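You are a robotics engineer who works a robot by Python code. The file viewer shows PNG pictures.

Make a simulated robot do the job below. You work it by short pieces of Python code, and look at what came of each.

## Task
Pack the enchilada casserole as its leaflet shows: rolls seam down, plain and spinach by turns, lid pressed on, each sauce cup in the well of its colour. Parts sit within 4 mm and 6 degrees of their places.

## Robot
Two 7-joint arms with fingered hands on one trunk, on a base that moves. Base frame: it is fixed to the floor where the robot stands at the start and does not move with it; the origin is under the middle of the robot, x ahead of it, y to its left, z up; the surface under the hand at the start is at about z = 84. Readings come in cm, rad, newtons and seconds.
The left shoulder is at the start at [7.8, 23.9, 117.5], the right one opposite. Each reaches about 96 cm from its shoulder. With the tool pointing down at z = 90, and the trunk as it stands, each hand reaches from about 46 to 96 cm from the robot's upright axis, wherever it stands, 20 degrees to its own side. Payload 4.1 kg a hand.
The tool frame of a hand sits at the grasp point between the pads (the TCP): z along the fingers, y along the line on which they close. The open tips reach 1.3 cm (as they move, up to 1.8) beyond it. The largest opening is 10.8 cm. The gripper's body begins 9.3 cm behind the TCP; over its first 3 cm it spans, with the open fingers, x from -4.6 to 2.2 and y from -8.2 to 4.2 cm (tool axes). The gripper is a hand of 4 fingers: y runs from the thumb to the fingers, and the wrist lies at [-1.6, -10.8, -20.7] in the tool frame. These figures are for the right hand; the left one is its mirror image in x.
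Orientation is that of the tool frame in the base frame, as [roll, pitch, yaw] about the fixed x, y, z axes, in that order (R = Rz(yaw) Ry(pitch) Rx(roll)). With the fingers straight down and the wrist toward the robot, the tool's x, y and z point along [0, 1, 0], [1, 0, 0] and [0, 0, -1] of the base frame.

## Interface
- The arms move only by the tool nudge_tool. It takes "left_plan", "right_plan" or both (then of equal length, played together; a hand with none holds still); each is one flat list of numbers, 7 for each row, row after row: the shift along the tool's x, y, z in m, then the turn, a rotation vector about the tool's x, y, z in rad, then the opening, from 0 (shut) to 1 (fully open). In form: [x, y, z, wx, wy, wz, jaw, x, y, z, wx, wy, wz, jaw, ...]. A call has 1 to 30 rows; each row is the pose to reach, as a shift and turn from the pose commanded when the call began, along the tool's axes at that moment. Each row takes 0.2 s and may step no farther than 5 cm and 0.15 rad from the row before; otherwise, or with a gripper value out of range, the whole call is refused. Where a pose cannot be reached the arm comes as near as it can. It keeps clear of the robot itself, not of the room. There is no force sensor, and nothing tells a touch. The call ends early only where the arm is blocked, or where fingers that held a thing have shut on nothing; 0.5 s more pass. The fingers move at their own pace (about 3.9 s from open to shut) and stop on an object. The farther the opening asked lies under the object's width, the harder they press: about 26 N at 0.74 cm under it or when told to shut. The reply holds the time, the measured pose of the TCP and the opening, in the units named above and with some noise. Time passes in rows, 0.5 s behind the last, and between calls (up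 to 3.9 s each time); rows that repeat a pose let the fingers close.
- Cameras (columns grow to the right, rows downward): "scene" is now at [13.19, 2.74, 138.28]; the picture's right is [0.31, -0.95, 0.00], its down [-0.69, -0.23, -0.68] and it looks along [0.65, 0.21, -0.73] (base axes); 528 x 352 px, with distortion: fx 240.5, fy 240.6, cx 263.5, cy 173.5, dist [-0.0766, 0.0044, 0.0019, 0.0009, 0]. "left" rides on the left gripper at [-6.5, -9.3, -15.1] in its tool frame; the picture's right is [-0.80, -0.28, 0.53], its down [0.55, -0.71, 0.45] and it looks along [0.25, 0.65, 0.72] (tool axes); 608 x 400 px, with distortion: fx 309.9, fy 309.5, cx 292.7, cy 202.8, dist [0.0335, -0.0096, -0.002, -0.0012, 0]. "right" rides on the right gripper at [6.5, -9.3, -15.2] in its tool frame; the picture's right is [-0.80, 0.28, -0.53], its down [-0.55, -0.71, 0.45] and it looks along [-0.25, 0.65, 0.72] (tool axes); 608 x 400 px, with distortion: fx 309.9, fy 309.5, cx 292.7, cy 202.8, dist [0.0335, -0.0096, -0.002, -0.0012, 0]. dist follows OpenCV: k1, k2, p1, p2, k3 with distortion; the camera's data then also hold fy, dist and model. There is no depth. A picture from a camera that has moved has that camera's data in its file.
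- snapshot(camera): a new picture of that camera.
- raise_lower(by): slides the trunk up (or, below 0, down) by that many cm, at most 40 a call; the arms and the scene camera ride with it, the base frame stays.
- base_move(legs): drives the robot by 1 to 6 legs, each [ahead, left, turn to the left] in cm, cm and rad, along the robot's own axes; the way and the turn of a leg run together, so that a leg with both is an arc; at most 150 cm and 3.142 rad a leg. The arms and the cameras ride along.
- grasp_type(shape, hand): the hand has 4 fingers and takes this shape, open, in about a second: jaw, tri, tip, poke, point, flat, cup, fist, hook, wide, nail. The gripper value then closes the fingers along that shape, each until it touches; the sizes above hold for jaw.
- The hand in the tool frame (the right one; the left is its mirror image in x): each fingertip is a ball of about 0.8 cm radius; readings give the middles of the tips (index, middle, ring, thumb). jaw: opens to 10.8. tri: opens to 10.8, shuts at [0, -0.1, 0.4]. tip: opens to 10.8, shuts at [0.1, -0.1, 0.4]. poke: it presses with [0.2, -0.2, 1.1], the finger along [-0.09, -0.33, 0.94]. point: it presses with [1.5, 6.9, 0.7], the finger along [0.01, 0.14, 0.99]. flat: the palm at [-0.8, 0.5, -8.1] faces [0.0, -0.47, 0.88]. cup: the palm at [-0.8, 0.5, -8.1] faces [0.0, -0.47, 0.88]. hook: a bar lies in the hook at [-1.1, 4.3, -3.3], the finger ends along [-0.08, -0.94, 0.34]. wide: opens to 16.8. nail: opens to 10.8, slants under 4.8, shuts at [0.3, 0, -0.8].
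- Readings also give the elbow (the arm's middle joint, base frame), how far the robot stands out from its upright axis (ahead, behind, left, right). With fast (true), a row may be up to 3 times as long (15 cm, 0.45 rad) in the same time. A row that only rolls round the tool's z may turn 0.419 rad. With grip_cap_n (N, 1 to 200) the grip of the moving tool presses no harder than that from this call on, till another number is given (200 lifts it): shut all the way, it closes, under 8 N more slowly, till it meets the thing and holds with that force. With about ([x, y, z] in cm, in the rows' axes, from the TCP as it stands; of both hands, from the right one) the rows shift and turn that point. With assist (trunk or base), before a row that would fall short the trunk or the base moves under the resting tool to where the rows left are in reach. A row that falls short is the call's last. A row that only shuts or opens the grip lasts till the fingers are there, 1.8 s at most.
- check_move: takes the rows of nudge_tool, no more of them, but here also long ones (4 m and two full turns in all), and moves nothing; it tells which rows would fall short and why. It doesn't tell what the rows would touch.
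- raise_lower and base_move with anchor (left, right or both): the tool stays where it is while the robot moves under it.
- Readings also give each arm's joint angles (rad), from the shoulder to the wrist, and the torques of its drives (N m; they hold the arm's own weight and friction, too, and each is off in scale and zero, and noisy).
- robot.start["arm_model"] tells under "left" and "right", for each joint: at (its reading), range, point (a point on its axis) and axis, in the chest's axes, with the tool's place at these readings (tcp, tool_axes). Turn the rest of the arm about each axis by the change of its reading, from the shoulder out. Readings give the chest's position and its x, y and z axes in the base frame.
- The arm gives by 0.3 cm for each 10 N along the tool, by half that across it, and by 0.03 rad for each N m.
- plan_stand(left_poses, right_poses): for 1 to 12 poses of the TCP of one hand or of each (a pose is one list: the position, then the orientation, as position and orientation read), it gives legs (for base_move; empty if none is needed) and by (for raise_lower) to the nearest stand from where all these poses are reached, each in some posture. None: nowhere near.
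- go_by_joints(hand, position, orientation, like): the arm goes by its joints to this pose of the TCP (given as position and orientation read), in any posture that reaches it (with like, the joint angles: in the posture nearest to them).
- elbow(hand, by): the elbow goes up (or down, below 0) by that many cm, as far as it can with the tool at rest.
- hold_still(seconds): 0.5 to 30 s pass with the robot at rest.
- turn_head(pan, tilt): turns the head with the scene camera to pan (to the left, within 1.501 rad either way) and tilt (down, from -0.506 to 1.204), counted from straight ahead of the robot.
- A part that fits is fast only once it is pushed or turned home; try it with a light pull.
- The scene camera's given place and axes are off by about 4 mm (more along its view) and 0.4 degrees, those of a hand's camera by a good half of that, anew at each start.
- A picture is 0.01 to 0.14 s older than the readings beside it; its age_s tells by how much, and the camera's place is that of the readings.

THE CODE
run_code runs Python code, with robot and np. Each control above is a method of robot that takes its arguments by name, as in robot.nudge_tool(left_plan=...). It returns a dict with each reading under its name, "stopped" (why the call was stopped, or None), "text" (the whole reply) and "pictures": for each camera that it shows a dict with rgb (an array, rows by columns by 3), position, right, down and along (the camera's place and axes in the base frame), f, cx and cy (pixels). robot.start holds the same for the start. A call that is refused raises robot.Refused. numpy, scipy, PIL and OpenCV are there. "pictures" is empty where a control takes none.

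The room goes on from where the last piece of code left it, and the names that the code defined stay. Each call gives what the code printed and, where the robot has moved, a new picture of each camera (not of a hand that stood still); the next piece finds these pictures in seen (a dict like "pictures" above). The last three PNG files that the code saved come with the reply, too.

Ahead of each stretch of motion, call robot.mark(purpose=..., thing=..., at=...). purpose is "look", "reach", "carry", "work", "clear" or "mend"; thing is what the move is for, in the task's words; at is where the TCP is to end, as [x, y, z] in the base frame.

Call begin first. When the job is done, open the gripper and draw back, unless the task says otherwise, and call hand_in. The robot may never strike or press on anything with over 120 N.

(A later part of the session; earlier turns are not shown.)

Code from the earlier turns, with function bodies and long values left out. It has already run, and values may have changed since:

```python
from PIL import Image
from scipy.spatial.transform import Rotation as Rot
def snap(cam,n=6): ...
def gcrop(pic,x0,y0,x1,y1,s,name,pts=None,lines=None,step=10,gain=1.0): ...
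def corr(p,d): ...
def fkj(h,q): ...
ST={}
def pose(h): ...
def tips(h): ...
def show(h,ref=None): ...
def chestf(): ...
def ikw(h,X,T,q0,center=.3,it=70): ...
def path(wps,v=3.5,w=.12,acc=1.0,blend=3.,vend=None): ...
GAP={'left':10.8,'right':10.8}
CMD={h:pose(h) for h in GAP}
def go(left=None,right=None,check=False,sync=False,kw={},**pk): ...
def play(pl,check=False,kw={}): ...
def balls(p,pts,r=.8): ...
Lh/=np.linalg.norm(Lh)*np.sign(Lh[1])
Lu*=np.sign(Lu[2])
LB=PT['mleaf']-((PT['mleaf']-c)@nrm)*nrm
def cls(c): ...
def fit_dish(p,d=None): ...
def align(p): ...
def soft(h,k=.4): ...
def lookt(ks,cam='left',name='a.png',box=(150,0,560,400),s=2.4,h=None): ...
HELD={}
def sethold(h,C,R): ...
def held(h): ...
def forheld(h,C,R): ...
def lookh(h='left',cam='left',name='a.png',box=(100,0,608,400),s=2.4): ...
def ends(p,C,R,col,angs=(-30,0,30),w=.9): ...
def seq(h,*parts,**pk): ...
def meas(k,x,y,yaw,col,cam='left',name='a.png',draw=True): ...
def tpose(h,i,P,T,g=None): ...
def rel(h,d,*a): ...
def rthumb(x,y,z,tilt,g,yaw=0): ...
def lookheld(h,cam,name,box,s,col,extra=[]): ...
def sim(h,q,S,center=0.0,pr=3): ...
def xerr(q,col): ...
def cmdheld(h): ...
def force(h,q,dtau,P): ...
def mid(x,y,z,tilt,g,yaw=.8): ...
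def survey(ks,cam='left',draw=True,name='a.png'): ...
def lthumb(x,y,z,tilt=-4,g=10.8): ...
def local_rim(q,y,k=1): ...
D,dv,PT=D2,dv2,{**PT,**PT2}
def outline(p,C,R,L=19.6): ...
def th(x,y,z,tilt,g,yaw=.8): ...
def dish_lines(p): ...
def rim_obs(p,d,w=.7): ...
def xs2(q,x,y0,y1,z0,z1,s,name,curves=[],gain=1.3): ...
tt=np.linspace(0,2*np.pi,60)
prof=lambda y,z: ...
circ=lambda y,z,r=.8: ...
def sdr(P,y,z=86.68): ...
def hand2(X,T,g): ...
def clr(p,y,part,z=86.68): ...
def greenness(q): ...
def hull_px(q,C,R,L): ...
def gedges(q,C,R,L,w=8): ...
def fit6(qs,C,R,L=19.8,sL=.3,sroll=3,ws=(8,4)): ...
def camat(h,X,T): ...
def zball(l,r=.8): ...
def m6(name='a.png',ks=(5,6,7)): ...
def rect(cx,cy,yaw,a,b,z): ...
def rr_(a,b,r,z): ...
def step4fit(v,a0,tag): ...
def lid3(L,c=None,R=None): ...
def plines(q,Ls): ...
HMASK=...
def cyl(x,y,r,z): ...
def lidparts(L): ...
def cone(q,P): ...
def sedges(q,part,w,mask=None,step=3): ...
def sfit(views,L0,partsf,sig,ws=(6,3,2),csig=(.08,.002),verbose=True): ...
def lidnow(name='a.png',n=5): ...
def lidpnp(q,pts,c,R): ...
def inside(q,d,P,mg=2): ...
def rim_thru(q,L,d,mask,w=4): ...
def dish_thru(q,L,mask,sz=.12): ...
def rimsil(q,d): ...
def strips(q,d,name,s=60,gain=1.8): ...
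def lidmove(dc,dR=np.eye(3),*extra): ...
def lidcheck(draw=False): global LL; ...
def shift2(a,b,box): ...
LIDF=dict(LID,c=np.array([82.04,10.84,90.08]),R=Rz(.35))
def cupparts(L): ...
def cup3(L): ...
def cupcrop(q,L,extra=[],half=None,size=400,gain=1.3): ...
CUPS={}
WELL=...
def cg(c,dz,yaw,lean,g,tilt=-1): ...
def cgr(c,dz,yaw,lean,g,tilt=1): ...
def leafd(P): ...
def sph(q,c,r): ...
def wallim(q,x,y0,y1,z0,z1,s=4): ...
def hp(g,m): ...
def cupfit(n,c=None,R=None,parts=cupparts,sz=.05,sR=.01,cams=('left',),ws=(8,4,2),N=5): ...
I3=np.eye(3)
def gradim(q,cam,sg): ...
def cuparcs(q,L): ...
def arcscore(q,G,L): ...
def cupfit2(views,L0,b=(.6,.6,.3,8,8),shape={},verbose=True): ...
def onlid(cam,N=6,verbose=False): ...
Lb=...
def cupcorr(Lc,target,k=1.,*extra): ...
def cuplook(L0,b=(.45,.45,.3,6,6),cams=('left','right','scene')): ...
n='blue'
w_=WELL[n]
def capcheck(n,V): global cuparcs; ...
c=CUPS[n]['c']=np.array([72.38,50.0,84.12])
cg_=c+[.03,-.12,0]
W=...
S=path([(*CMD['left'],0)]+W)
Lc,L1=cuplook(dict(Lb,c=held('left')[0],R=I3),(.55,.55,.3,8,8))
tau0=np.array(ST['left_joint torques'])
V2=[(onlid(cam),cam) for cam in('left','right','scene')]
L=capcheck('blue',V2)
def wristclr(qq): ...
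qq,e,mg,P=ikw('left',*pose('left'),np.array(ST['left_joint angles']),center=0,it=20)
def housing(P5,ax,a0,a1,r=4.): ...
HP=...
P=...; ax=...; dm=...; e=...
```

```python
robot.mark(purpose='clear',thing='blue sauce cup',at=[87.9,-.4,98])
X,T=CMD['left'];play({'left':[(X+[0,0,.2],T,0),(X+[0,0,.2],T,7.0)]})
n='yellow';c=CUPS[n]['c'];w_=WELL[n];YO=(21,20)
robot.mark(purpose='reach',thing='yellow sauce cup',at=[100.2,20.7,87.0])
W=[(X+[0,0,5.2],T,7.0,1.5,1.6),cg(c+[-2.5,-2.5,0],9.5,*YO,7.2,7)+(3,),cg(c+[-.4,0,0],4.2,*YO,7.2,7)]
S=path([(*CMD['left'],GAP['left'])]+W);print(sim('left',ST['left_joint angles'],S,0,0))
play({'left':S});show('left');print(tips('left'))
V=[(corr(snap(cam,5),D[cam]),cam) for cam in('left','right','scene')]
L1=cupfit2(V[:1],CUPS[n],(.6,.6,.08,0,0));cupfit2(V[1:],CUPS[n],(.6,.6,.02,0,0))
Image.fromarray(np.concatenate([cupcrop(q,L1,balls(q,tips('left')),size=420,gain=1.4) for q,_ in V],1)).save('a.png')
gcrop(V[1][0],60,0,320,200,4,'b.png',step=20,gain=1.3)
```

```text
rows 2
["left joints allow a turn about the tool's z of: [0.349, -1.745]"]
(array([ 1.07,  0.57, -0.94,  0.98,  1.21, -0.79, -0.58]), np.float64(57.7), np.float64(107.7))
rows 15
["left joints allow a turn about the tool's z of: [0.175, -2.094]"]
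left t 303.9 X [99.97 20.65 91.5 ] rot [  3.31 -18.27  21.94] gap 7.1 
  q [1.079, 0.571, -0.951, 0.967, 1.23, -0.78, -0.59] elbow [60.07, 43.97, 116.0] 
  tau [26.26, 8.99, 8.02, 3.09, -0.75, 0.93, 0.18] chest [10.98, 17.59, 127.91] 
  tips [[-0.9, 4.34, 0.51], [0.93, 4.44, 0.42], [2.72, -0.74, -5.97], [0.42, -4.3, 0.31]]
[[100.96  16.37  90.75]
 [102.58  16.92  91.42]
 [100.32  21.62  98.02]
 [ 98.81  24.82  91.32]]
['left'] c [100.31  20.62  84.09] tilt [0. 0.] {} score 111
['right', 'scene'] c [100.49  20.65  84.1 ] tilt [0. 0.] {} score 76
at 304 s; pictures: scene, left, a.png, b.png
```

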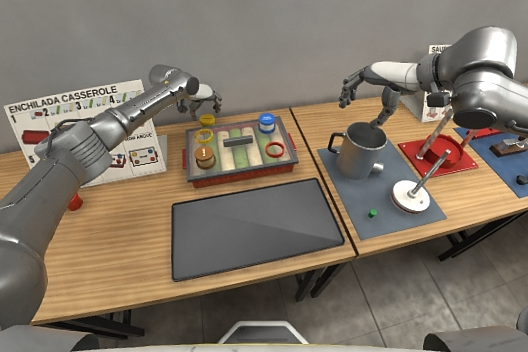

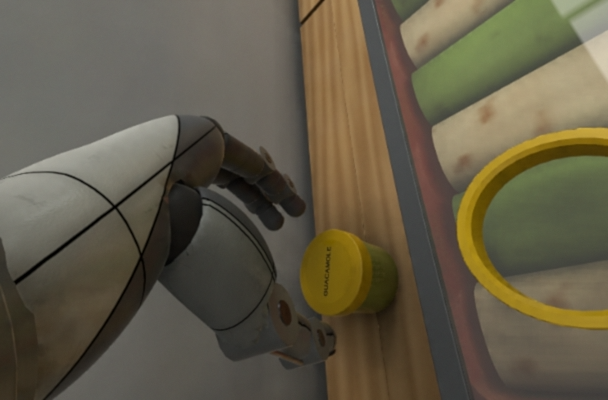

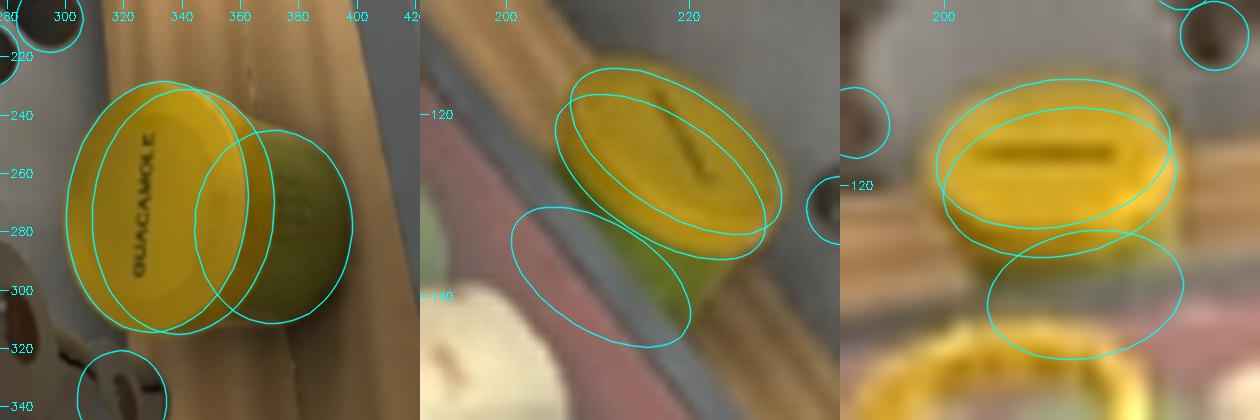

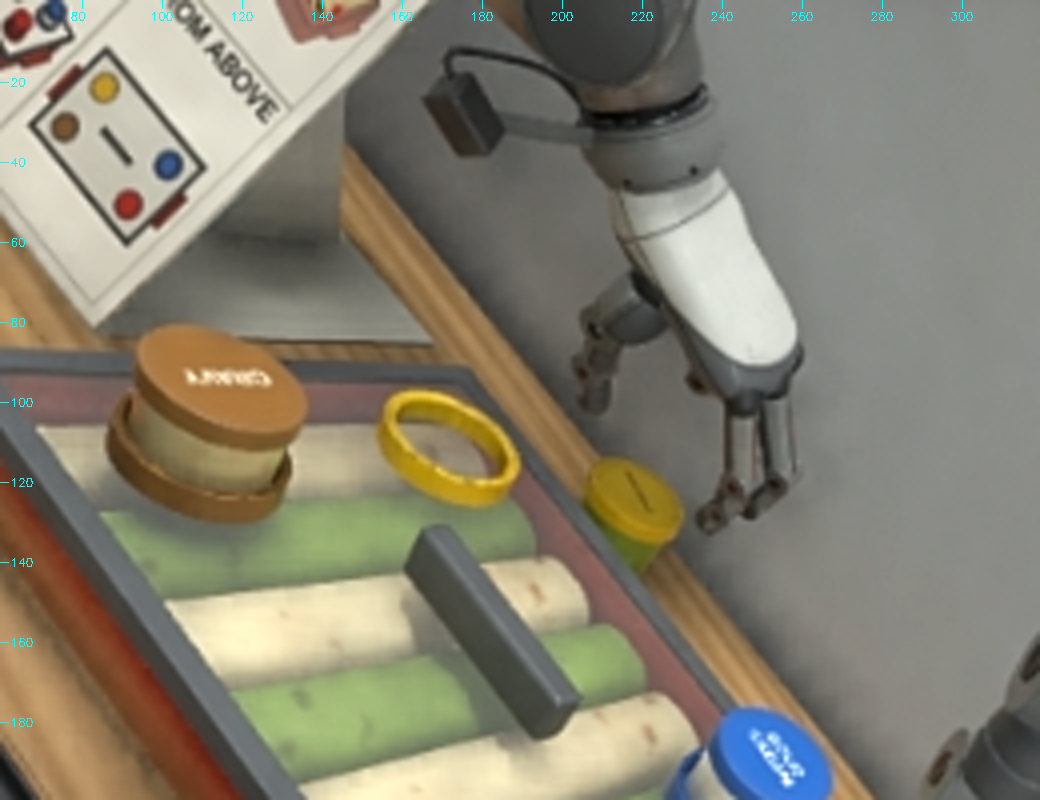

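```python
print(CUPS); print(WELL); print(pose('left')); print(GAP); print(Lb)
```

```text
{'blue': {'r0': np.float64(2.4277296837247846), 'r1': np.float64(2.8055738597538324), 'rc': np.float64(2.809353783009529), 'h0': np.float64(3.5604200102051027), 'h': np.float64(4.441121219652797), 'R': array([[ 1.,  0., -0.],
       [-0.,  1., -0.],
       [ 0.,  0.,  1.]]), 'c': array([72.38, 50.  , 84.12])}, 'red': {'r0': np.float64(2.4277296837247846), 'r1': np.float64(2.8055738597538324), 'rc': np.float64(2.809353783009529), 'h0': np.float64(3.5604200102051027), 'h': np.float64(4.441121219652797), 'R': array([[ 1.,  0., -0.],
       [-0.,  1., -0.],
       [ 0.,  0.,  1.]]), 'c': array([72.77, 66.13, 84.1 ])}, 'yellow': {'r0': np.float64(2.4277296837247846), 'r1': np.float64(2.8055738597538324), 'rc': np.float64(2.809353783009529), 'h0': np.float64(3.5604200102051027), 'h': np.float64(4.441121219652797), 'R': array([[ 1.,  0.,  0.],
       [-0.,  1., -0.],
       [-0.,  0.,  1.]]), 'c': array([100.45,  20.7 ,  84.1 ])}, 'brown': {'r0': np.float64(2.4277296837247846), 'r1': np.float64(2.8055738597538324), 'rc': np.float64(2.809353783009529), 'h0': np.float64(3.5604200102051027), 'h': np.float64(4.441121219652797), 'R': array([[ 1.,  0., -0.],
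       [-0.,  1., -0.],
       [ 0.,  0.,  1.]]), 'c': array([97.55, 11.7 , 84.1 ])}}
{'yellow': array([87.78, 22.1 , 90.11]), 'blue': array([87.92, -0.35, 90.11]), 'brown': array([76.16, 22.03, 90.11]), 'red': array([76.3 , -0.42, 90.11])}
(array([99.97, 20.65, 91.5 ]), array([[ 0.88,  0.38,  0.29],
       [ 0.36, -0.93,  0.12],
       [ 0.32,  0.  , -0.95]]))
{'left': np.float64(7.2), 'right': np.float64(6.2)}
{'r0': np.float64(2.4277296837247846), 'r1': np.float64(2.8055738597538324), 'rc': np.float64(2.809353783009529), 'h0': np.float64(3.5604200102051027), 'h': np.float64(4.441121219652797), 'R': array([[ 1.,  0., -0.],
       [-0.,  1., -0.],
       [ 0.,  0.,  1.]]), 'c': array([72.1 , 50.08, 84.09])}
at 304 s; pictures: none, as the robot has not moved
```

```python
V=[(corr(snap(cam,6),D[cam]),cam) for cam in('left','right','scene')]
L1=cupfit2(V[:1],CUPS['yellow'],(.6,.6,.08,0,0));L2=cupfit2(V,CUPS['yellow'],(.6,.6,.08,0,0))
Image.fromarray(np.concatenate([cupcrop(q,L1,[],size=430,gain=1.7) for q,_ in V],1)).save('a.png')
Image.fromarray(np.clip(V[0][0]['rgb'],0,255).astype(np.uint8)).save('b.png')
print(tips('left'))
```

```text
['left'] c [100.3   20.63  84.1 ] tilt [0. 0.] {} score 111
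['left', 'right', 'scene'] c [100.28  20.65  84.13] tilt [0. 0.] {} score 186
[[100.96  16.37  90.75]
 [102.58  16.92  91.42]
 [100.32  21.62  98.02]
 [ 98.81  24.82  91.32]]
at 304 s; pictures: a.png, b.png
```

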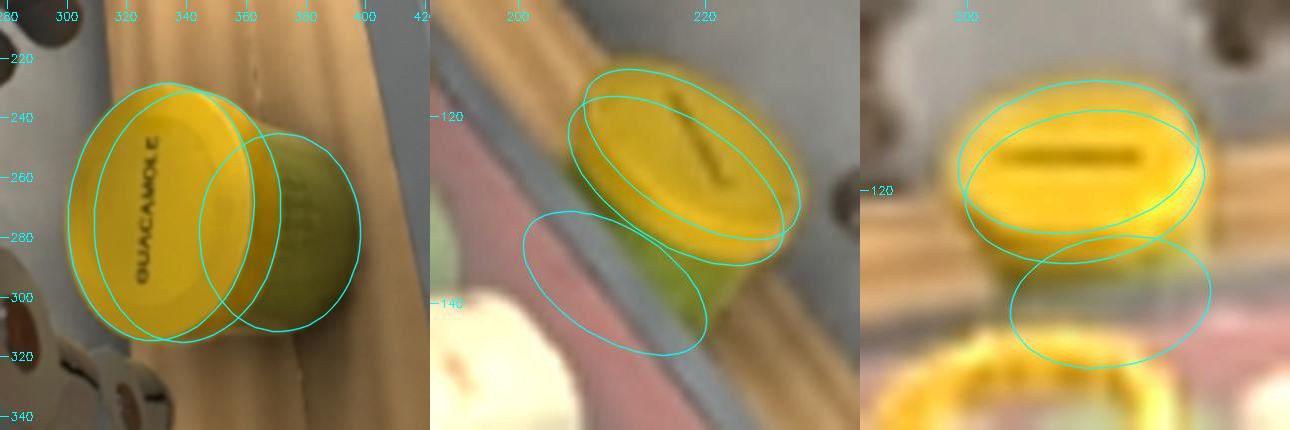

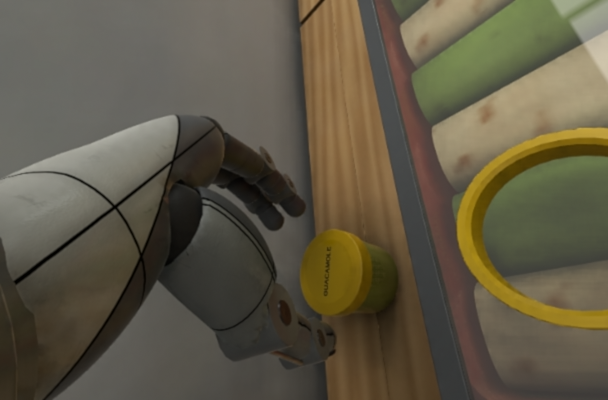

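```python
c=np.array([100.32,20.63,84.1]);CUPS[n]['c']=c.copy();cg_=c+[.03,-.12,0]
S=seq('left',[cg(cg_,2.8,21,20,7.2,7)+(.5,1.2),cg(cg_,-.3,21,20,6.7,7)+(0,1.)],('g',0,1))
r=play({'left':S},kw=dict(grip_cap_n=11));show() if False else None
print(r['text'][:600]);print(tips('left'))
sethold('left',c,I3)
```

```text
rows 8
["left joints allow a turn about the tool's z of: [0.0, -1.92]"]
time_s: 308.0
left_position: [100.16, 20.31, 87.0]
left_orientation: [3.137, -0.322, 0.387]
left_finger_gap: 4.64
left_shape: tri
left_fingertips: [[-1.08, 3.04, 0.45], [0.85, 2.99, 0.36], [2.75, -0.53, -7.03], [0.34, -3.23, 0.27]]
left_joint angles: [1.068, 0.483, -0.944, 0.798, 1.278, -0.717, -0.719]
left_joint torques: [27.45, 9.54, 7.23, 2.89, -0.63, 0.99, 0.12]
left_elbow: [59.49, 40.75, 114.59]
right_position: [61.04, -15.08, 115.04]
right_orientation: [2.93, 0.0, 2.075]
right_finger_gap: 6.21
right_shape: jaw
right_fingertips: [[0.89, 3.82, 0.38], [-0.87, 3.91, 0.35], [-2.79, 3.88, 0.01
[[100.49  17.16  86.24]
 [102.14  17.89  86.94]
 [100.3   20.98  94.54]
 [ 99.32  23.46  86.84]]
at 308 s; pictures: scene, left
```

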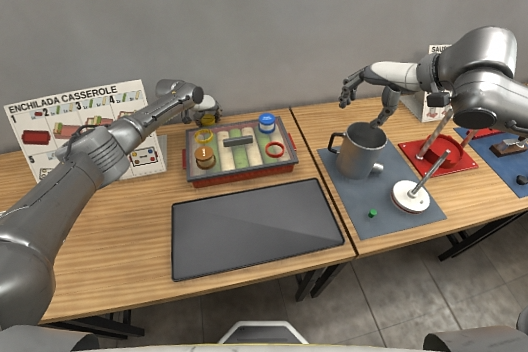

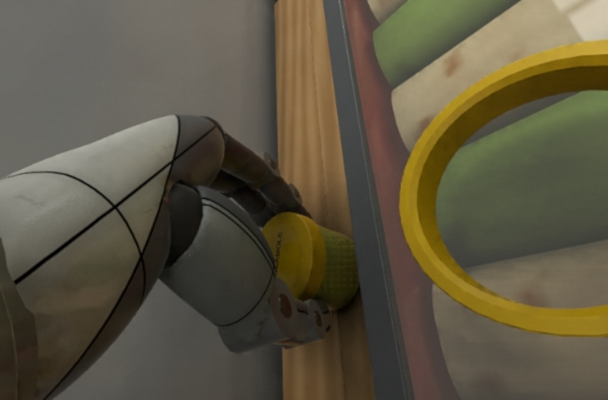

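```python
q=corr(snap('left',6),D['left']);L1=cupfit2([(q,'left')],CUPS['yellow'],(.6,.6,.2,6,6))
Image.fromarray(cupcrop(q,L1,[],size=600,gain=2)).save('a.png')
W=[forheld('left',c+[0,0,1.5],I3)+(.5,.9),forheld('left',c+[-.3,0,9.6],I3)+(1.5,2.2),forheld('left',w_+[0,0,4.2],I3)+(1.5,2.5),forheld('left',w_+[0,0,1.75],I3)+(0,1.2)]
go(left=W,check=True)
```

```text
['left'] c [100.81  20.17  83.97] tilt [-2.44 -3.11] {} score 72
rows 17 every row is in reach
left fingertips at the last pose, as now bent (base frame): [[88.0, 18.7, 94.2], [89.7, 19.4, 94.8], [87.7, 22.4, 102.3], [86.8, 24.9, 94.6]]
at 308 s; pictures: scene, a.png
```

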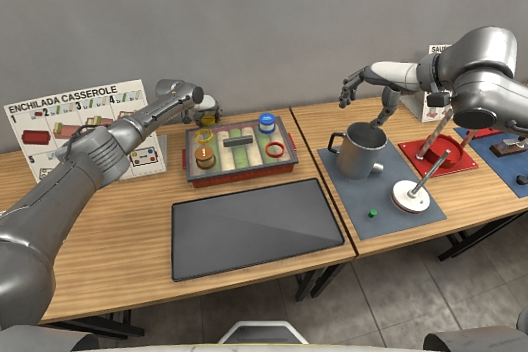

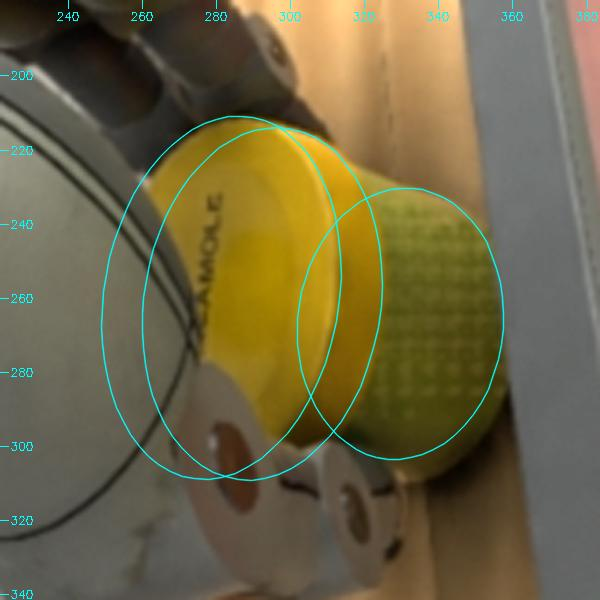

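```python
robot.mark(purpose='carry',thing='yellow sauce cup',at=[float(v) for v in forheld('left',w_,I3)[0]])
r=go(left=W);print(ST['left_finger_gap'] if 'left_finger_gap' in ST else r['text'][:200])
Lc,L1=cuplook(dict(Lb,c=held('left')[0],R=I3),(.55,.55,.3,8,8));print(held('left')[0],w_)
```

```text
rows 17
["left joints allow a turn about the tool's z of: [2.967, -3.665]"]
4.56
left shift at cup [0.02 0.14 0.  ]
right shift at cup [-0.34 -0.36  0.  ]
scene shift at cup [-0.02 -0.02  0.  ]
['left'] c [87.81 21.89 91.89] tilt [-0.15 -1.36] {} score 93
['left', 'right', 'scene'] c [87.8  21.89 91.9 ] tilt [-0.2  -1.41] {} score 170
[87.79 22.1  91.92] [87.78 22.1  90.11]
at 313 s; pictures: scene, left, a.png
```

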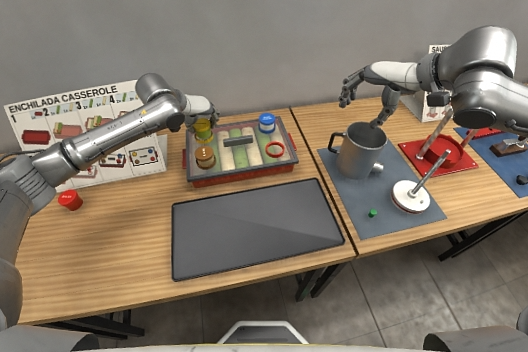

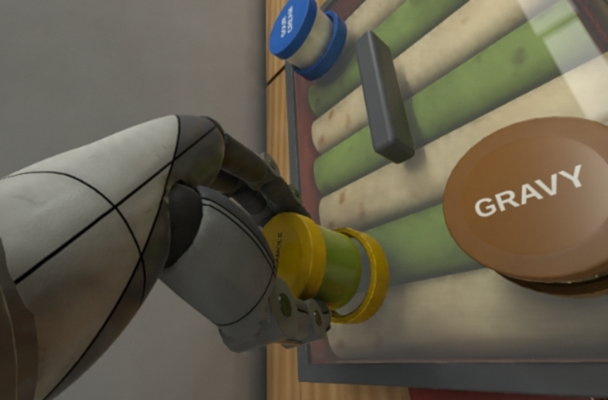

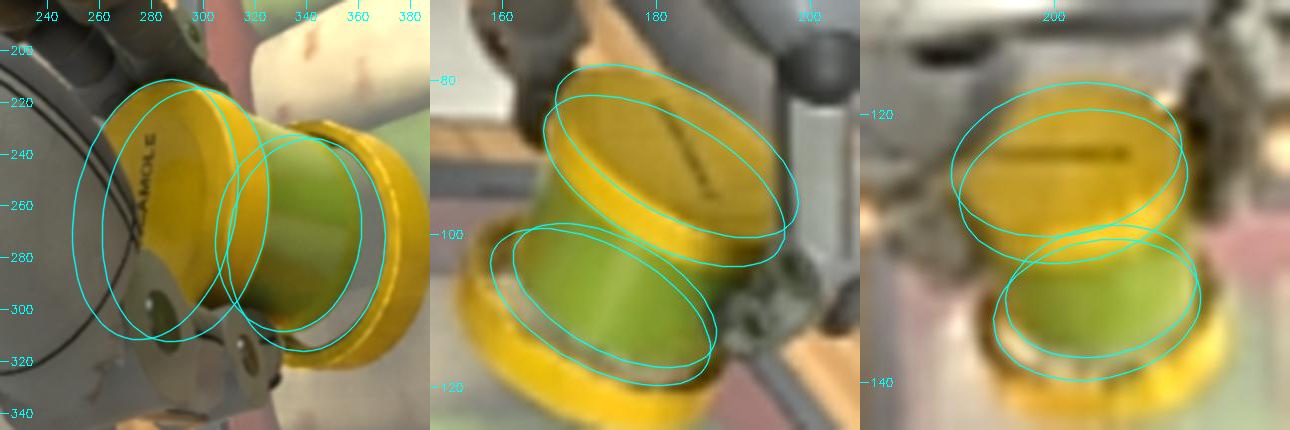

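```python
r=go(left=[cupcorr(Lc,w_+[0,0,1.45],.7,.15,.5),cupcorr(Lc,w_+[0,0,-.22],.7,0,.5)]);print(ST['left_finger_gap'],pose('left')[0]-CMD['left'][0])
V=[(onlid(cam),cam) for cam in('left','right','scene')];L=capcheck(n,V)
Image.fromarray(np.concatenate([cupcrop(q,L,plines(q,lid3(LIDF)[4::2]),size=430,gain=1.7) for q,_ in V],1)).save('a.png')
```

```text
rows 6
["left joints allow a turn about the tool's z of: [2.793, -3.491]"]
4.59 [-0.05 -0.08  0.39]
left shift at cup [-0.05  0.    0.  ]
right shift at cup [ 0.11 -0.12  0.  ]
scene shift at cup [-0.01 -0.03  0.  ]
yellow off its well by [-0.06 -0.04  0.07]
at 314 s; pictures: scene, left, a.png
```

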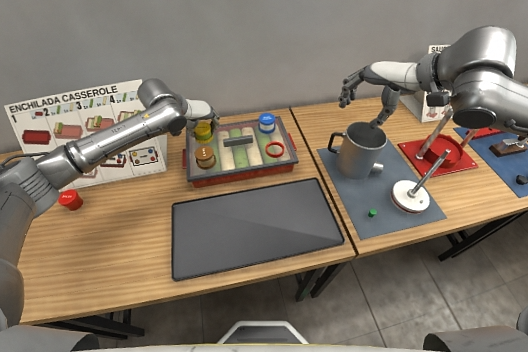

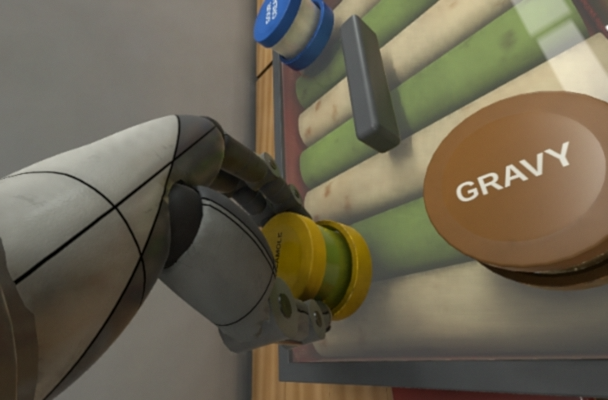

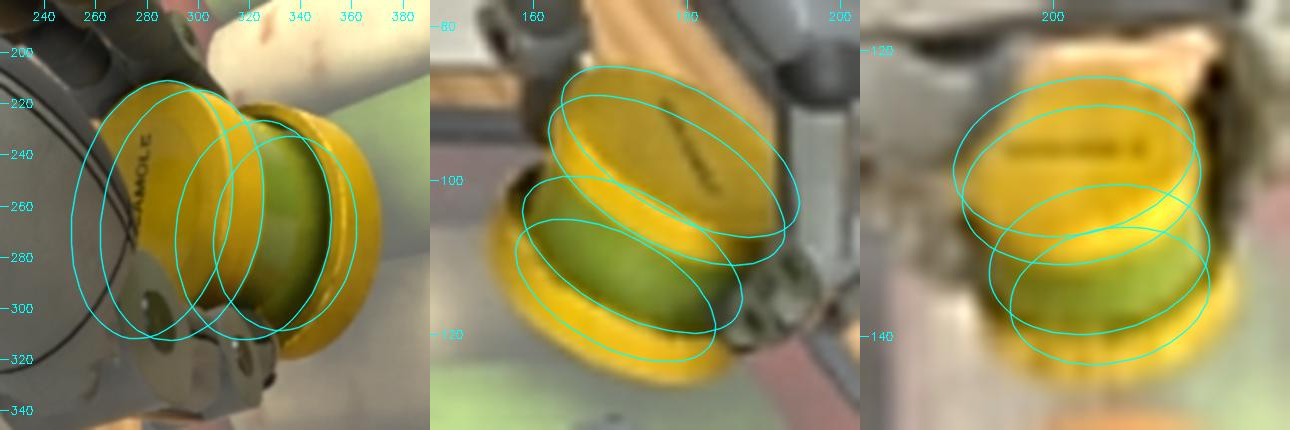

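```python
X,T=CMD['left'];c=CUPS['red']['c']
Tm=cg(c,0,24,10,7,3)[1]
W=[(X+[0,0,5.4],T,7.0,1.5,1.6),(np.array([76.5,32,101.5]),Tm,7.2,5,3.5),cg(c+[-1.5,-2,0],10,25,0,7.4)+(4,3.5),cg(c,4.0,25,0,7.4)+(0,2.2)]
S=path([(X+[0,0,.2],T,7.0)]+W)
q=np.array(ST['left_joint angles'])
box=np.array([[x,y,z] for x in(-2.5,5.1) for y in(-6,6.5) for z in(1.2,-7,-14)])
for i,(X_,T_,g) in enumerate(S):
    q,e,mg,P=ikw('left',X_,T_,q,it=20)
    if i%2==0 or i==len(S)-1: print(X_,'e %.1f mg %.2f'%(e,mg),q,'leaf box %.1f'%min(leafd(X_+T_@b) for b in box),'wrist %.1f'%leafd(X_+T_@[1.6,-10.8,-20.7]),'elbow',P[3])
play({'left':S},check=True)
```

```text
[87.66 21.97 93.62] e 0.0 mg 0.86 [ 0.87  0.82 -0.94  1.65  0.93 -0.91 -0.11] leaf box 8.2 wrist 17.2 elbow [ 55.38  55.04 113.85]
[87.66 21.97 96.61] e 0.0 mg 0.83 [ 0.92  0.86 -0.95  1.69  0.97 -0.93 -0.09] leaf box 7.7 wrist 18.5 elbow [ 55.98  55.57 115.85]
[86.57 22.95 98.48] e 0.0 mg 0.76 [ 0.93  0.92 -0.96  1.75  1.01 -0.94 -0.05] leaf box 6.4 wrist 19.8 elbow [ 55.71  57.19 117.46]
[83.3  25.88 99.46] e 0.0 mg 0.63 [ 0.89  1.03 -0.94  1.88  1.06 -0.93 -0.01] leaf box 4.5 wrist 21.8 elbow [ 53.71  61.05 118.98]
[ 78.52  30.44 100.84] e 0.0 mg 0.46 [ 0.81  1.2  -0.89  2.05  1.16 -0.89  0.03] leaf box 7.5 wrist 25.5 elbow [ 49.91  66.25 121.65]
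[ 75.75  36.52 100.91] e 0.0 mg 0.41 [ 0.7   1.36 -0.82  2.11  1.32 -0.82 -0.08] leaf box 7.0 wrist 27.1 elbow [ 45.42  70.44 124.36]
[ 74.63  43.15 100.04] e 0.0 mg 0.45 [ 0.54  1.47 -0.69  2.06  1.53 -0.78 -0.3 ] leaf box 6.0 wrist 26.8 elbow [ 41.49  72.99 126.03]
[73.52 49.78 99.18] e 0.0 mg 0.54 [ 0.33  1.51 -0.46  1.97  1.74 -0.82 -0.55] leaf box 6.2 wrist 26.6 elbow [ 38.    74.64 126.09]
[72.41 56.42 98.31] e 0.0 mg 0.67 [ 0.1   1.44 -0.16  1.85  1.83 -1.   -0.74] leaf box 6.4 wrist 26.3 elbow [ 34.91  75.51 123.05]
[71.49 62.76 97.05] e 0.0 mg 0.81 [ 0.01  1.33  0.04  1.69  1.84 -1.2  -0.9 ] leaf box 6.2 wrist 25.7 elbow [ 33.25  75.3  119.17]
[72.13 65.4  93.31] e 0.0 mg 0.75 [ 0.05  1.25  0.03  1.55  1.8  -1.26 -1.  ] leaf box 3.7 wrist 23.1 elbow [ 34.03  74.16 116.15]
[72.63 66.07 91.31] e 0.0 mg 0.74 [ 0.08  1.21  0.01  1.49  1.77 -1.27 -1.05] leaf box 2.2 wrist 21.6 elbow [ 34.68  73.48 114.86]
rows 23 every row is in reach
left fingertips at the last pose, as now bent (base frame): [[73.0, 62.9, 91.1], [74.7, 63.7, 91.1], [74.9, 67.7, 98.5], [71.5, 69.1, 91.0]]
at 314 s; pictures: scene
```

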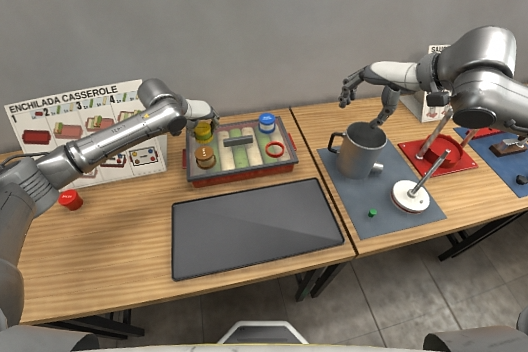

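```python
print(LB,Lh,Lu)
box=np.array([[x,y,1.2] for x in(-2,1.9) for y in(-5.4,5.4)]+[[x,y,z] for x in(-2.5,5.1) for y in(-6,6.5) for z in(-4,-14)])
W=[(X+[0,0,5.4],T,7.0,1.5,1.6),(np.array([75,29,101.5]),Tm,7.2,5,3.5),cg(c+[-1.5,-2,0],10,25,0,7.4)+(4,3.5),cg(c,4.0,25,0,7.4)+(0,2.2)]
S=path([(X+[0,0,.2],T,7.0)]+W)
print([round(min(leafd(X_+T_@b) for b in box),1) for X_,T_,g in S+[cg(c,-.22,25,0,7)]])
for yaw in (10,25,35):
    X_,T_,g=cg(c,-.22,yaw,0,7);print(yaw,[round(leafd(X_+T_@b),1) for b in box])
```

```text
[80.41 36.52 84.37] [-0.05  1.   -0.  ] [0.5  0.02 0.87]
[np.float64(8.0), np.float64(8.1), np.float64(8.2), np.float64(8.2), np.float64(8.1), np.float64(8.1), np.float64(8.4), np.float64(9.8), np.float64(11.6), np.float64(12.8), np.float64(11.0), np.float64(9.8), np.float64(9.6), np.float64(9.6), np.float64(9.6), np.float64(9.6), np.float64(9.5), np.float64(9.4), np.float64(9.0), np.float64(7.8), np.float64(6.4), np.float64(5.3), np.float64(4.9), np.float64(2.8)]
10 [np.float64(9.2), np.float64(7.9), np.float64(5.4), np.float64(4.2), np.float64(11.7), np.float64(16.7), np.float64(10.4), np.float64(15.4), np.float64(5.2), np.float64(10.2), np.float64(3.9), np.float64(8.9)]
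25 [np.float64(10.4), np.float64(6.4), np.float64(6.9), np.float64(3.1), np.float64(12.9), np.float64(17.9), np.float64(8.9), np.float64(13.9), np.float64(6.8), np.float64(11.8), np.float64(2.8), np.float64(7.8)]
35 [np.float64(11.1), np.float64(5.4), np.float64(7.8), np.float64(2.5), np.float64(13.5), np.float64(18.6), np.float64(7.8), np.float64(12.9), np.float64(7.9), np.float64(13.0), np.float64(2.2), np.float64(7.3)]
at 314 s; pictures: none, as the robot has not moved
```

```python
robot.mark(purpose='clear',thing='yellow sauce cup',at=[float(v) for v in X+[0,0,5.4]])
r=play({'left':[(X+[0,0,.3],T,0),(X+[0,0,.3],T,7.0)]});print(ST['left_finger_gap'])
if ST['left_finger_gap']>6.6:
    robot.mark(purpose='reach',thing='red sauce cup',at=[float(v) for v in cg(c,-.22,25,0,7)[0]])
    r=go(left=W)
    n='red';w_=WELL[n]
    V=[(corr(snap(cam,6),D[cam]),cam) for cam in('left','scene')]
    L1=cupfit2(V[:1],CUPS[n],(.7,.7,.08,0,0));L2=cupfit2(V,CUPS[n],(.7,.7,.08,0,0))
    Image.fromarray(np.concatenate([cupcrop(q,L1,[],size=500,gain=1.7) for q,_ in V],1)).save('a.png');print(pose('left')[0],CMD['left'][0],ST['left_joint angles'])
```

```text
rows 2
["left joints allow a turn about the tool's z of: [2.793, -3.491]"]
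6.93
rows 23
["left joints allow a turn about the tool's z of: [2.269, -0.524]"]
['left'] c [73.   66.13 84.16] tilt [ 0. -0.] {} score 109
['left', 'scene'] c [73.01 66.11 84.11] tilt [ 0. -0.] {} score 155
[72.6  66.   91.49] [72.63 66.07 91.31] [0.248, 1.491, -0.494, 1.47, 2.162, -0.965, -1.197]
at 322 s; pictures: scene, left, a.png
```

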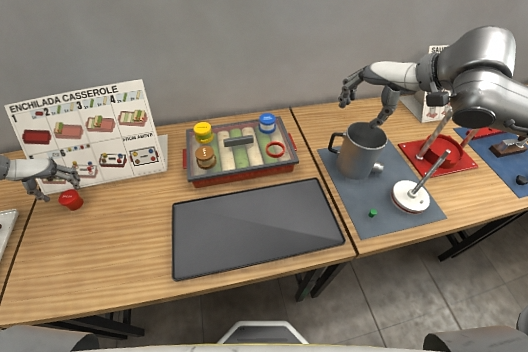

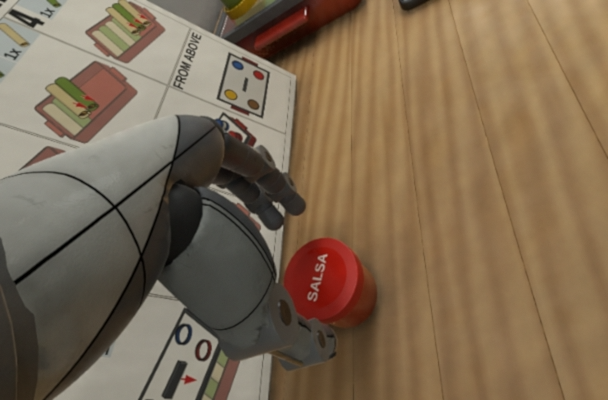

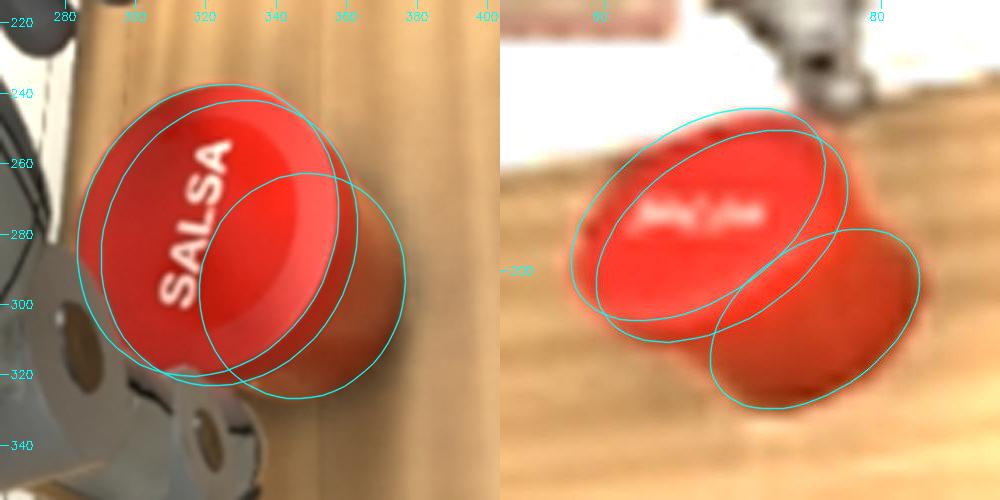

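```python
c=np.array([73.0,66.12,84.1]);CUPS[n]['c']=c.copy()
go(left=[cg(c,-.22,25,0,7),cg(c+[-1.5,-2,0],12,25,0,7),cg(w_+[-3,20,0],7,25,0,7),cg(w_,4,25,0,7),cg(w_,-.4,25,0,7)],check=True)
S=seq('left',[cg(c,2.7,25,0,7.3)+(.5,1.2),cg(c,-.25,25,0,6.7)+(0,1.)],('g',0,1))
r=play({'left':S},kw=dict(grip_cap_n=11));print(ST['left_finger_gap'],tips('left'))
sethold('left',c,I3)
q=corr(snap('left',6),D['left']);L1=cupfit2([(q,'left')],CUPS[n],(.4,.4,.15,4,4))
Image.fromarray(cupcrop(q,L1,[],size=500,gain=1.8)).save('a.png')
```

```text
rows 30 every row is in reach
left fingertips at the last pose, as now bent (base frame): [[77.1, -4.9, 92.7], [79.0, -4.1, 92.7], [78.3, 1.4, 99.0], [74.7, 3.8, 92.6]]
rows 8
["left joints allow a turn about the tool's z of: [2.269, -0.524]"]
4.63 [[73.36 63.01 86.72]
 [74.99 63.8  86.83]
 [74.95 67.96 93.75]
 [71.83 69.16 86.87]]
['left'] c [72.75 66.16 84.06] tilt [-0.21  0.13] {} score 83
at 325 s; pictures: scene, left, a.png
```

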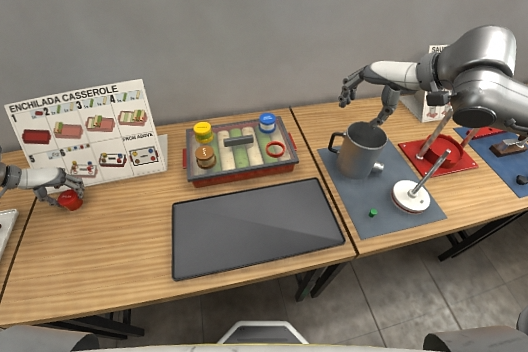

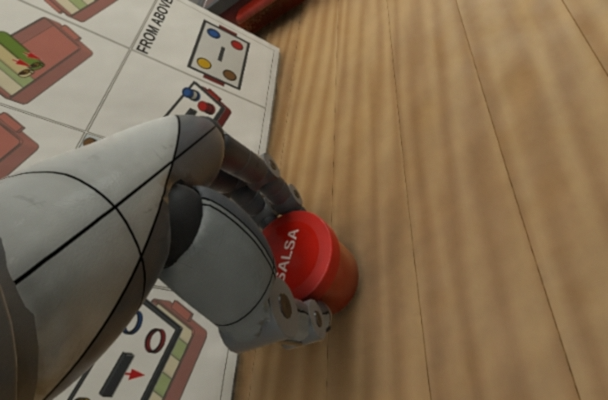

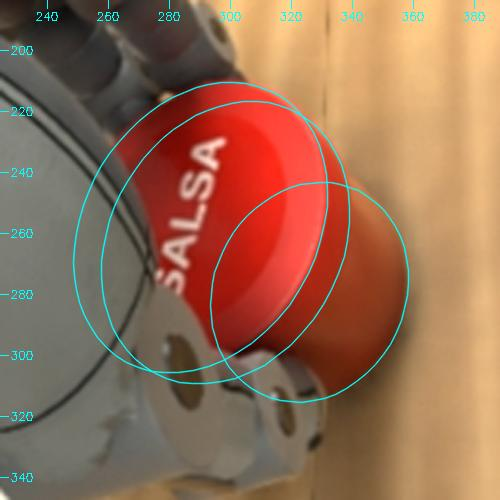

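```python
c=np.array([72.8,66.15,84.1]);sethold('left',c,I3)
robot.mark(purpose='carry',thing='red sauce cup',at=[float(v) for v in forheld('left',w_,I3)[0]])
W=[forheld('left',c+[0,0,1.6],I3)+(.7,.9),forheld('left',[71.5,60,93],I3)+(4,2.6),forheld('left',[71.5,34,97.6],I3)+(5,3.3),forheld('left',[74,13,97.6],I3)+(4,3.3),forheld('left',w_+[0,0,4.6],I3)+(1.6,2.6),forheld('left',w_+[0,0,1.75],I3)+(0,1.2)]
r=go(left=W);print(ST['left_finger_gap'])
Lc,L1=cuplook(dict(Lb,c=held('left')[0],R=I3),(.55,.55,.3,8,8));print(held('left')[0],w_)
```

```text
rows 31
["left joints allow a turn about the tool's z of: [3.316, -2.443]"]
["left joints allow a turn about the tool's z of: [1.396, -1.92]"]
4.51
left shift at cup [-0.15  0.06  0.  ]
right shift at cup [ 0.02 -0.14  0.  ]
scene shift at cup [-0.12 -0.02  0.  ]
['left'] c [76.27 -0.27 91.76] tilt [6.3  7.13] {} score 108
['left', 'right', 'scene'] c [76.27 -0.27 91.77] tilt [6.25 7.09] {} score 214
[76.36 -0.4  91.88] [76.3  -0.42 90.11]
at 334 s; pictures: scene, left, a.png
```

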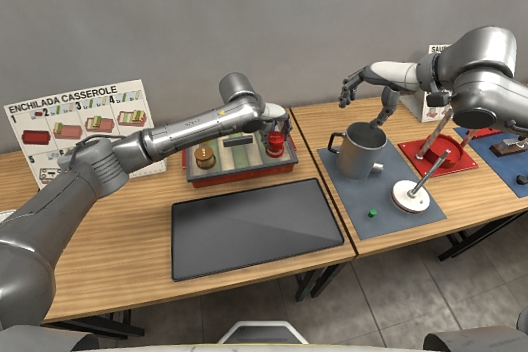

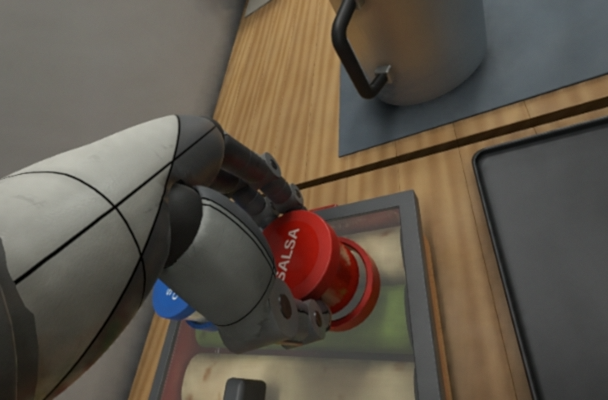

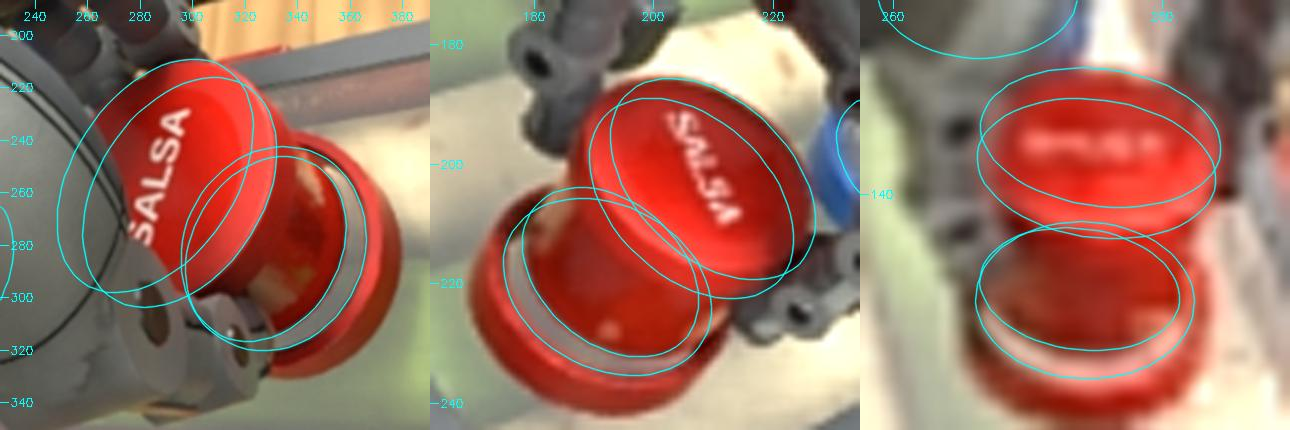

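```python
Lc,L1=cuplook(dict(Lb,c=held('left')[0]+[-.15,.06,0],R=I3),(.25,.25,.15,2.5,2.5));print(held('left')[0],w_)
```

```text
left shift at cup [-0.15  0.06  0.  ]
right shift at cup [ 0.02 -0.14  0.  ]
scene shift at cup [-0.11 -0.03  0.  ]
['left'] c [76.39 -0.37 91.83] tilt [ 1.07 -0.2 ] {} score 107
['left', 'right', 'scene'] c [76.42 -0.4  91.77] tilt [ 1.28 -0.09] {} score 225
[76.36 -0.4  91.88] [76.3  -0.42 90.11]
at 334 s; pictures: a.png
```

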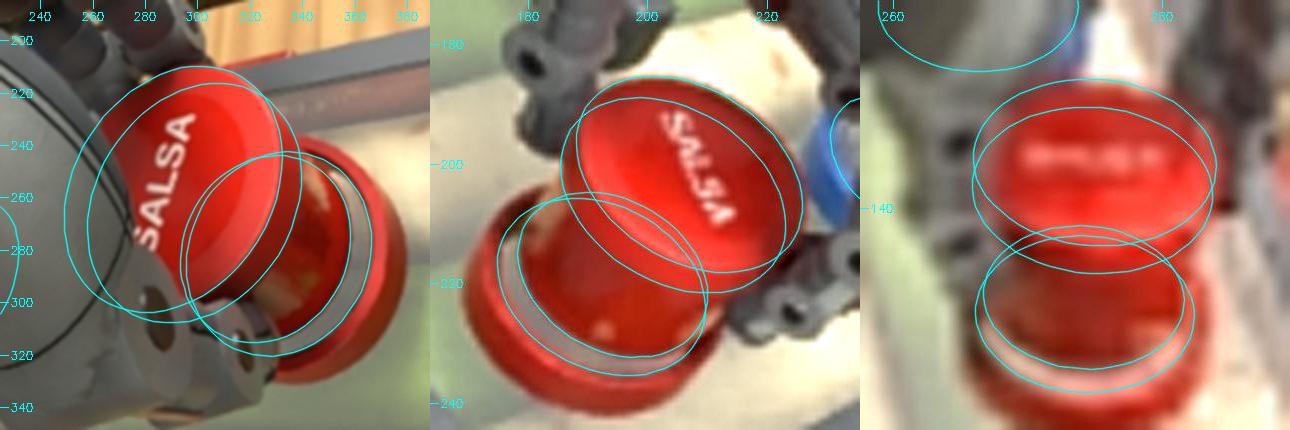

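```python
r=go(left=[cupcorr(Lc,w_+[0.01,0,1.4],.5,.15,.5),cupcorr(Lc,w_+[0.01,0,-.22],.5,0,.5)]);print(ST['left_finger_gap'],pose('left')[0]-CMD['left'][0])
V=[(onlid(cam),cam) for cam in('left','right','scene')];L=capcheck(n,V)
Image.fromarray(np.concatenate([cupcrop(q,L,plines(q,lid3(LIDF)[4::2]),size=430,gain=1.7) for q,_ in V],1)).save('a.png')
```

```text
rows 5
["left joints allow a turn about the tool's z of: [1.396, -1.92]"]
4.64 [0.02 0.04 0.41]
left shift at cup [-0.2   0.02  0.  ]
right shift at cup [ 0.   -0.14  0.  ]
scene shift at cup [-0.07 -0.02  0.  ]
red off its well by [0.01 0.01 0.04]
at 335 s; pictures: scene, left, a.png
```

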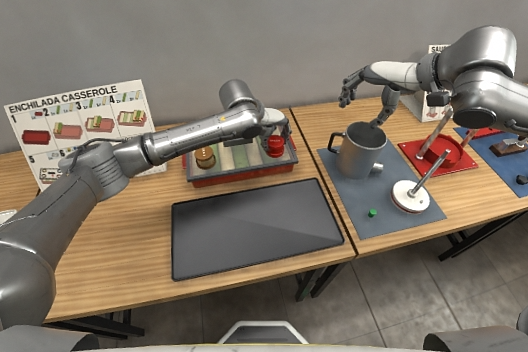

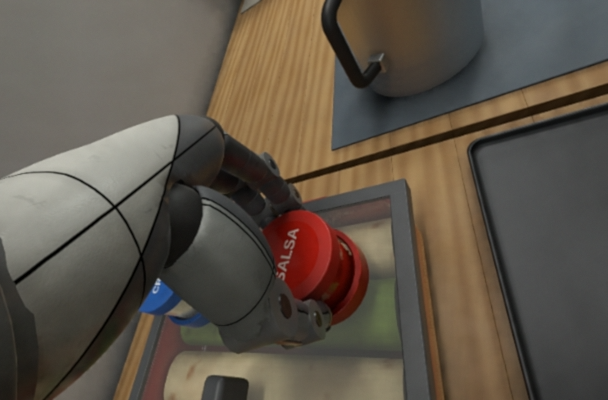

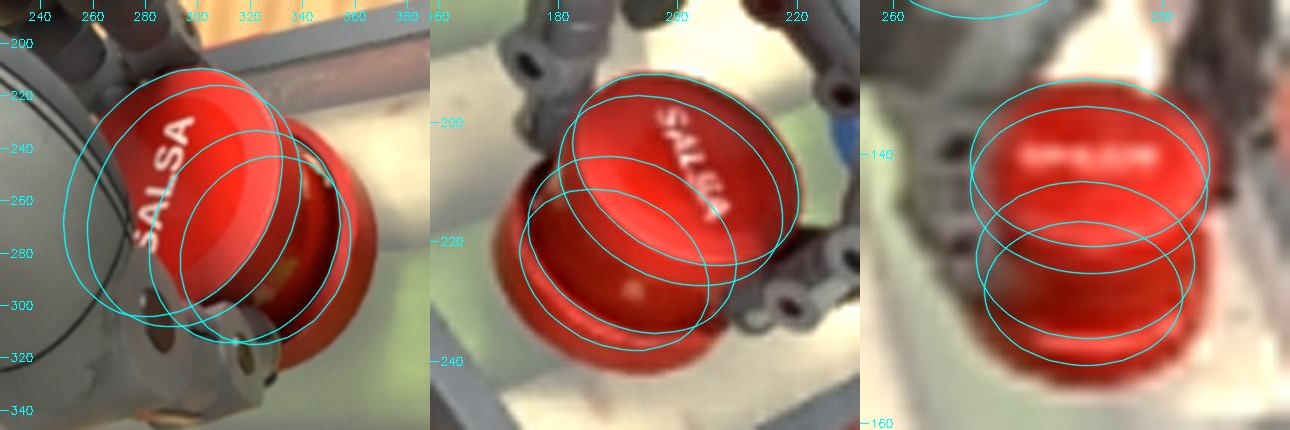

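```python
X,T=CMD['left'];E=np.array([62,36,107.])
W=[(X+[0,0,6],T,7.2,2,1.6),(np.array([69,11,104.5]),T,9.,6,3.2),(E,T,10.8,0,3.5)]
go(left=W,check=True)
robot.mark(purpose='clear',thing='red sauce cup',at=[float(v) for v in E])
r=play({'left':[(X+[0,0,.3],T,0),(X+[0,0,.3],T,7.0)]});print(ST['left_finger_gap'])
if ST['left_finger_gap']>6.6:
    r=go(left=W);print(pose('left')[0],ST['left_finger_gap'])
```

```text
rows 28 every row is in reach
left fingertips at the last pose, as now bent (base frame): [[62.5, 32.9, 106.8], [64.2, 33.7, 106.8], [64.2, 37.8, 114.1], [60.9, 39.0, 106.7]]
rows 2
["left joints allow a turn about the tool's z of: [1.396, -1.92]"]
6.98
rows 19
["left joints allow a turn about the tool's z of: [3.665, 0.0]"]
[ 61.96  36.04 107.11] 10.44
at 342 s; pictures: scene, left
```

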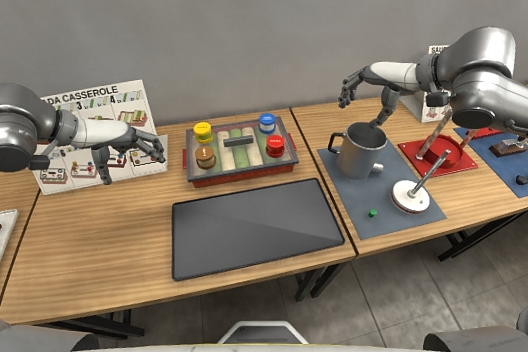

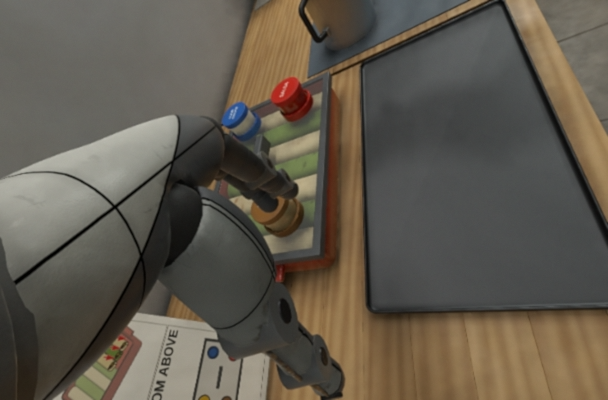

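```python
V=[(onlid(cam,8),cam) for cam in('right','scene')];ims=[]
for n_ in('yellow','blue','brown','red'):
    L=capcheck(n_,V);L0=dict(CUPS[n_],c=WELL[n_],R=I3)
    ims.append(np.concatenate([cupcrop(q,L0,[],size=320,gain=1.3) for q,_ in V],0))
Image.fromarray(np.concatenate(ims,1)).save('a.png')
Image.fromarray(np.clip(V[0][0]['rgb'],0,255).astype(np.uint8)).resize((1216,800),Image.LANCZOS).save('b.png')
Image.fromarray(np.clip(V[1][0]['rgb'][95:205,165:320],0,255).astype(np.uint8)).resize((1085,770),Image.LANCZOS).save('c.png')
V2=[(corr(snap(cam,8),D[cam]),HMASK.get(cam)) for cam in('right','scene')]
Lf,_,_=sfit(V2,LIDF,lidparts,dict(c=[.5]*3,R=[.03]*3),ws=(4,2),csig=(.03,.001),verbose=False)
print('lid now vs. after pressing',Lf['c']-LIDF['c'],Rot.from_matrix(Lf['R']@LIDF['R'].T).as_rotvec(degrees=True))
```

```text
right shift at cup [ 0.04 -0.19  0.  ]
scene shift at cup [-0.04 -0.03  0.  ]
yellow off its well by [-0.01 -0.02  0.11]
blue off its well by [0.13 0.01 0.01]
brown off its well by [-0.12 -0.04  0.09]
red off its well by [0.08 0.02 0.01]
lid now vs. after pressing [-0.07  0.02  0.07] [0. 0. 0.]
at 342 s; pictures: a.png, b.png, c.png
```

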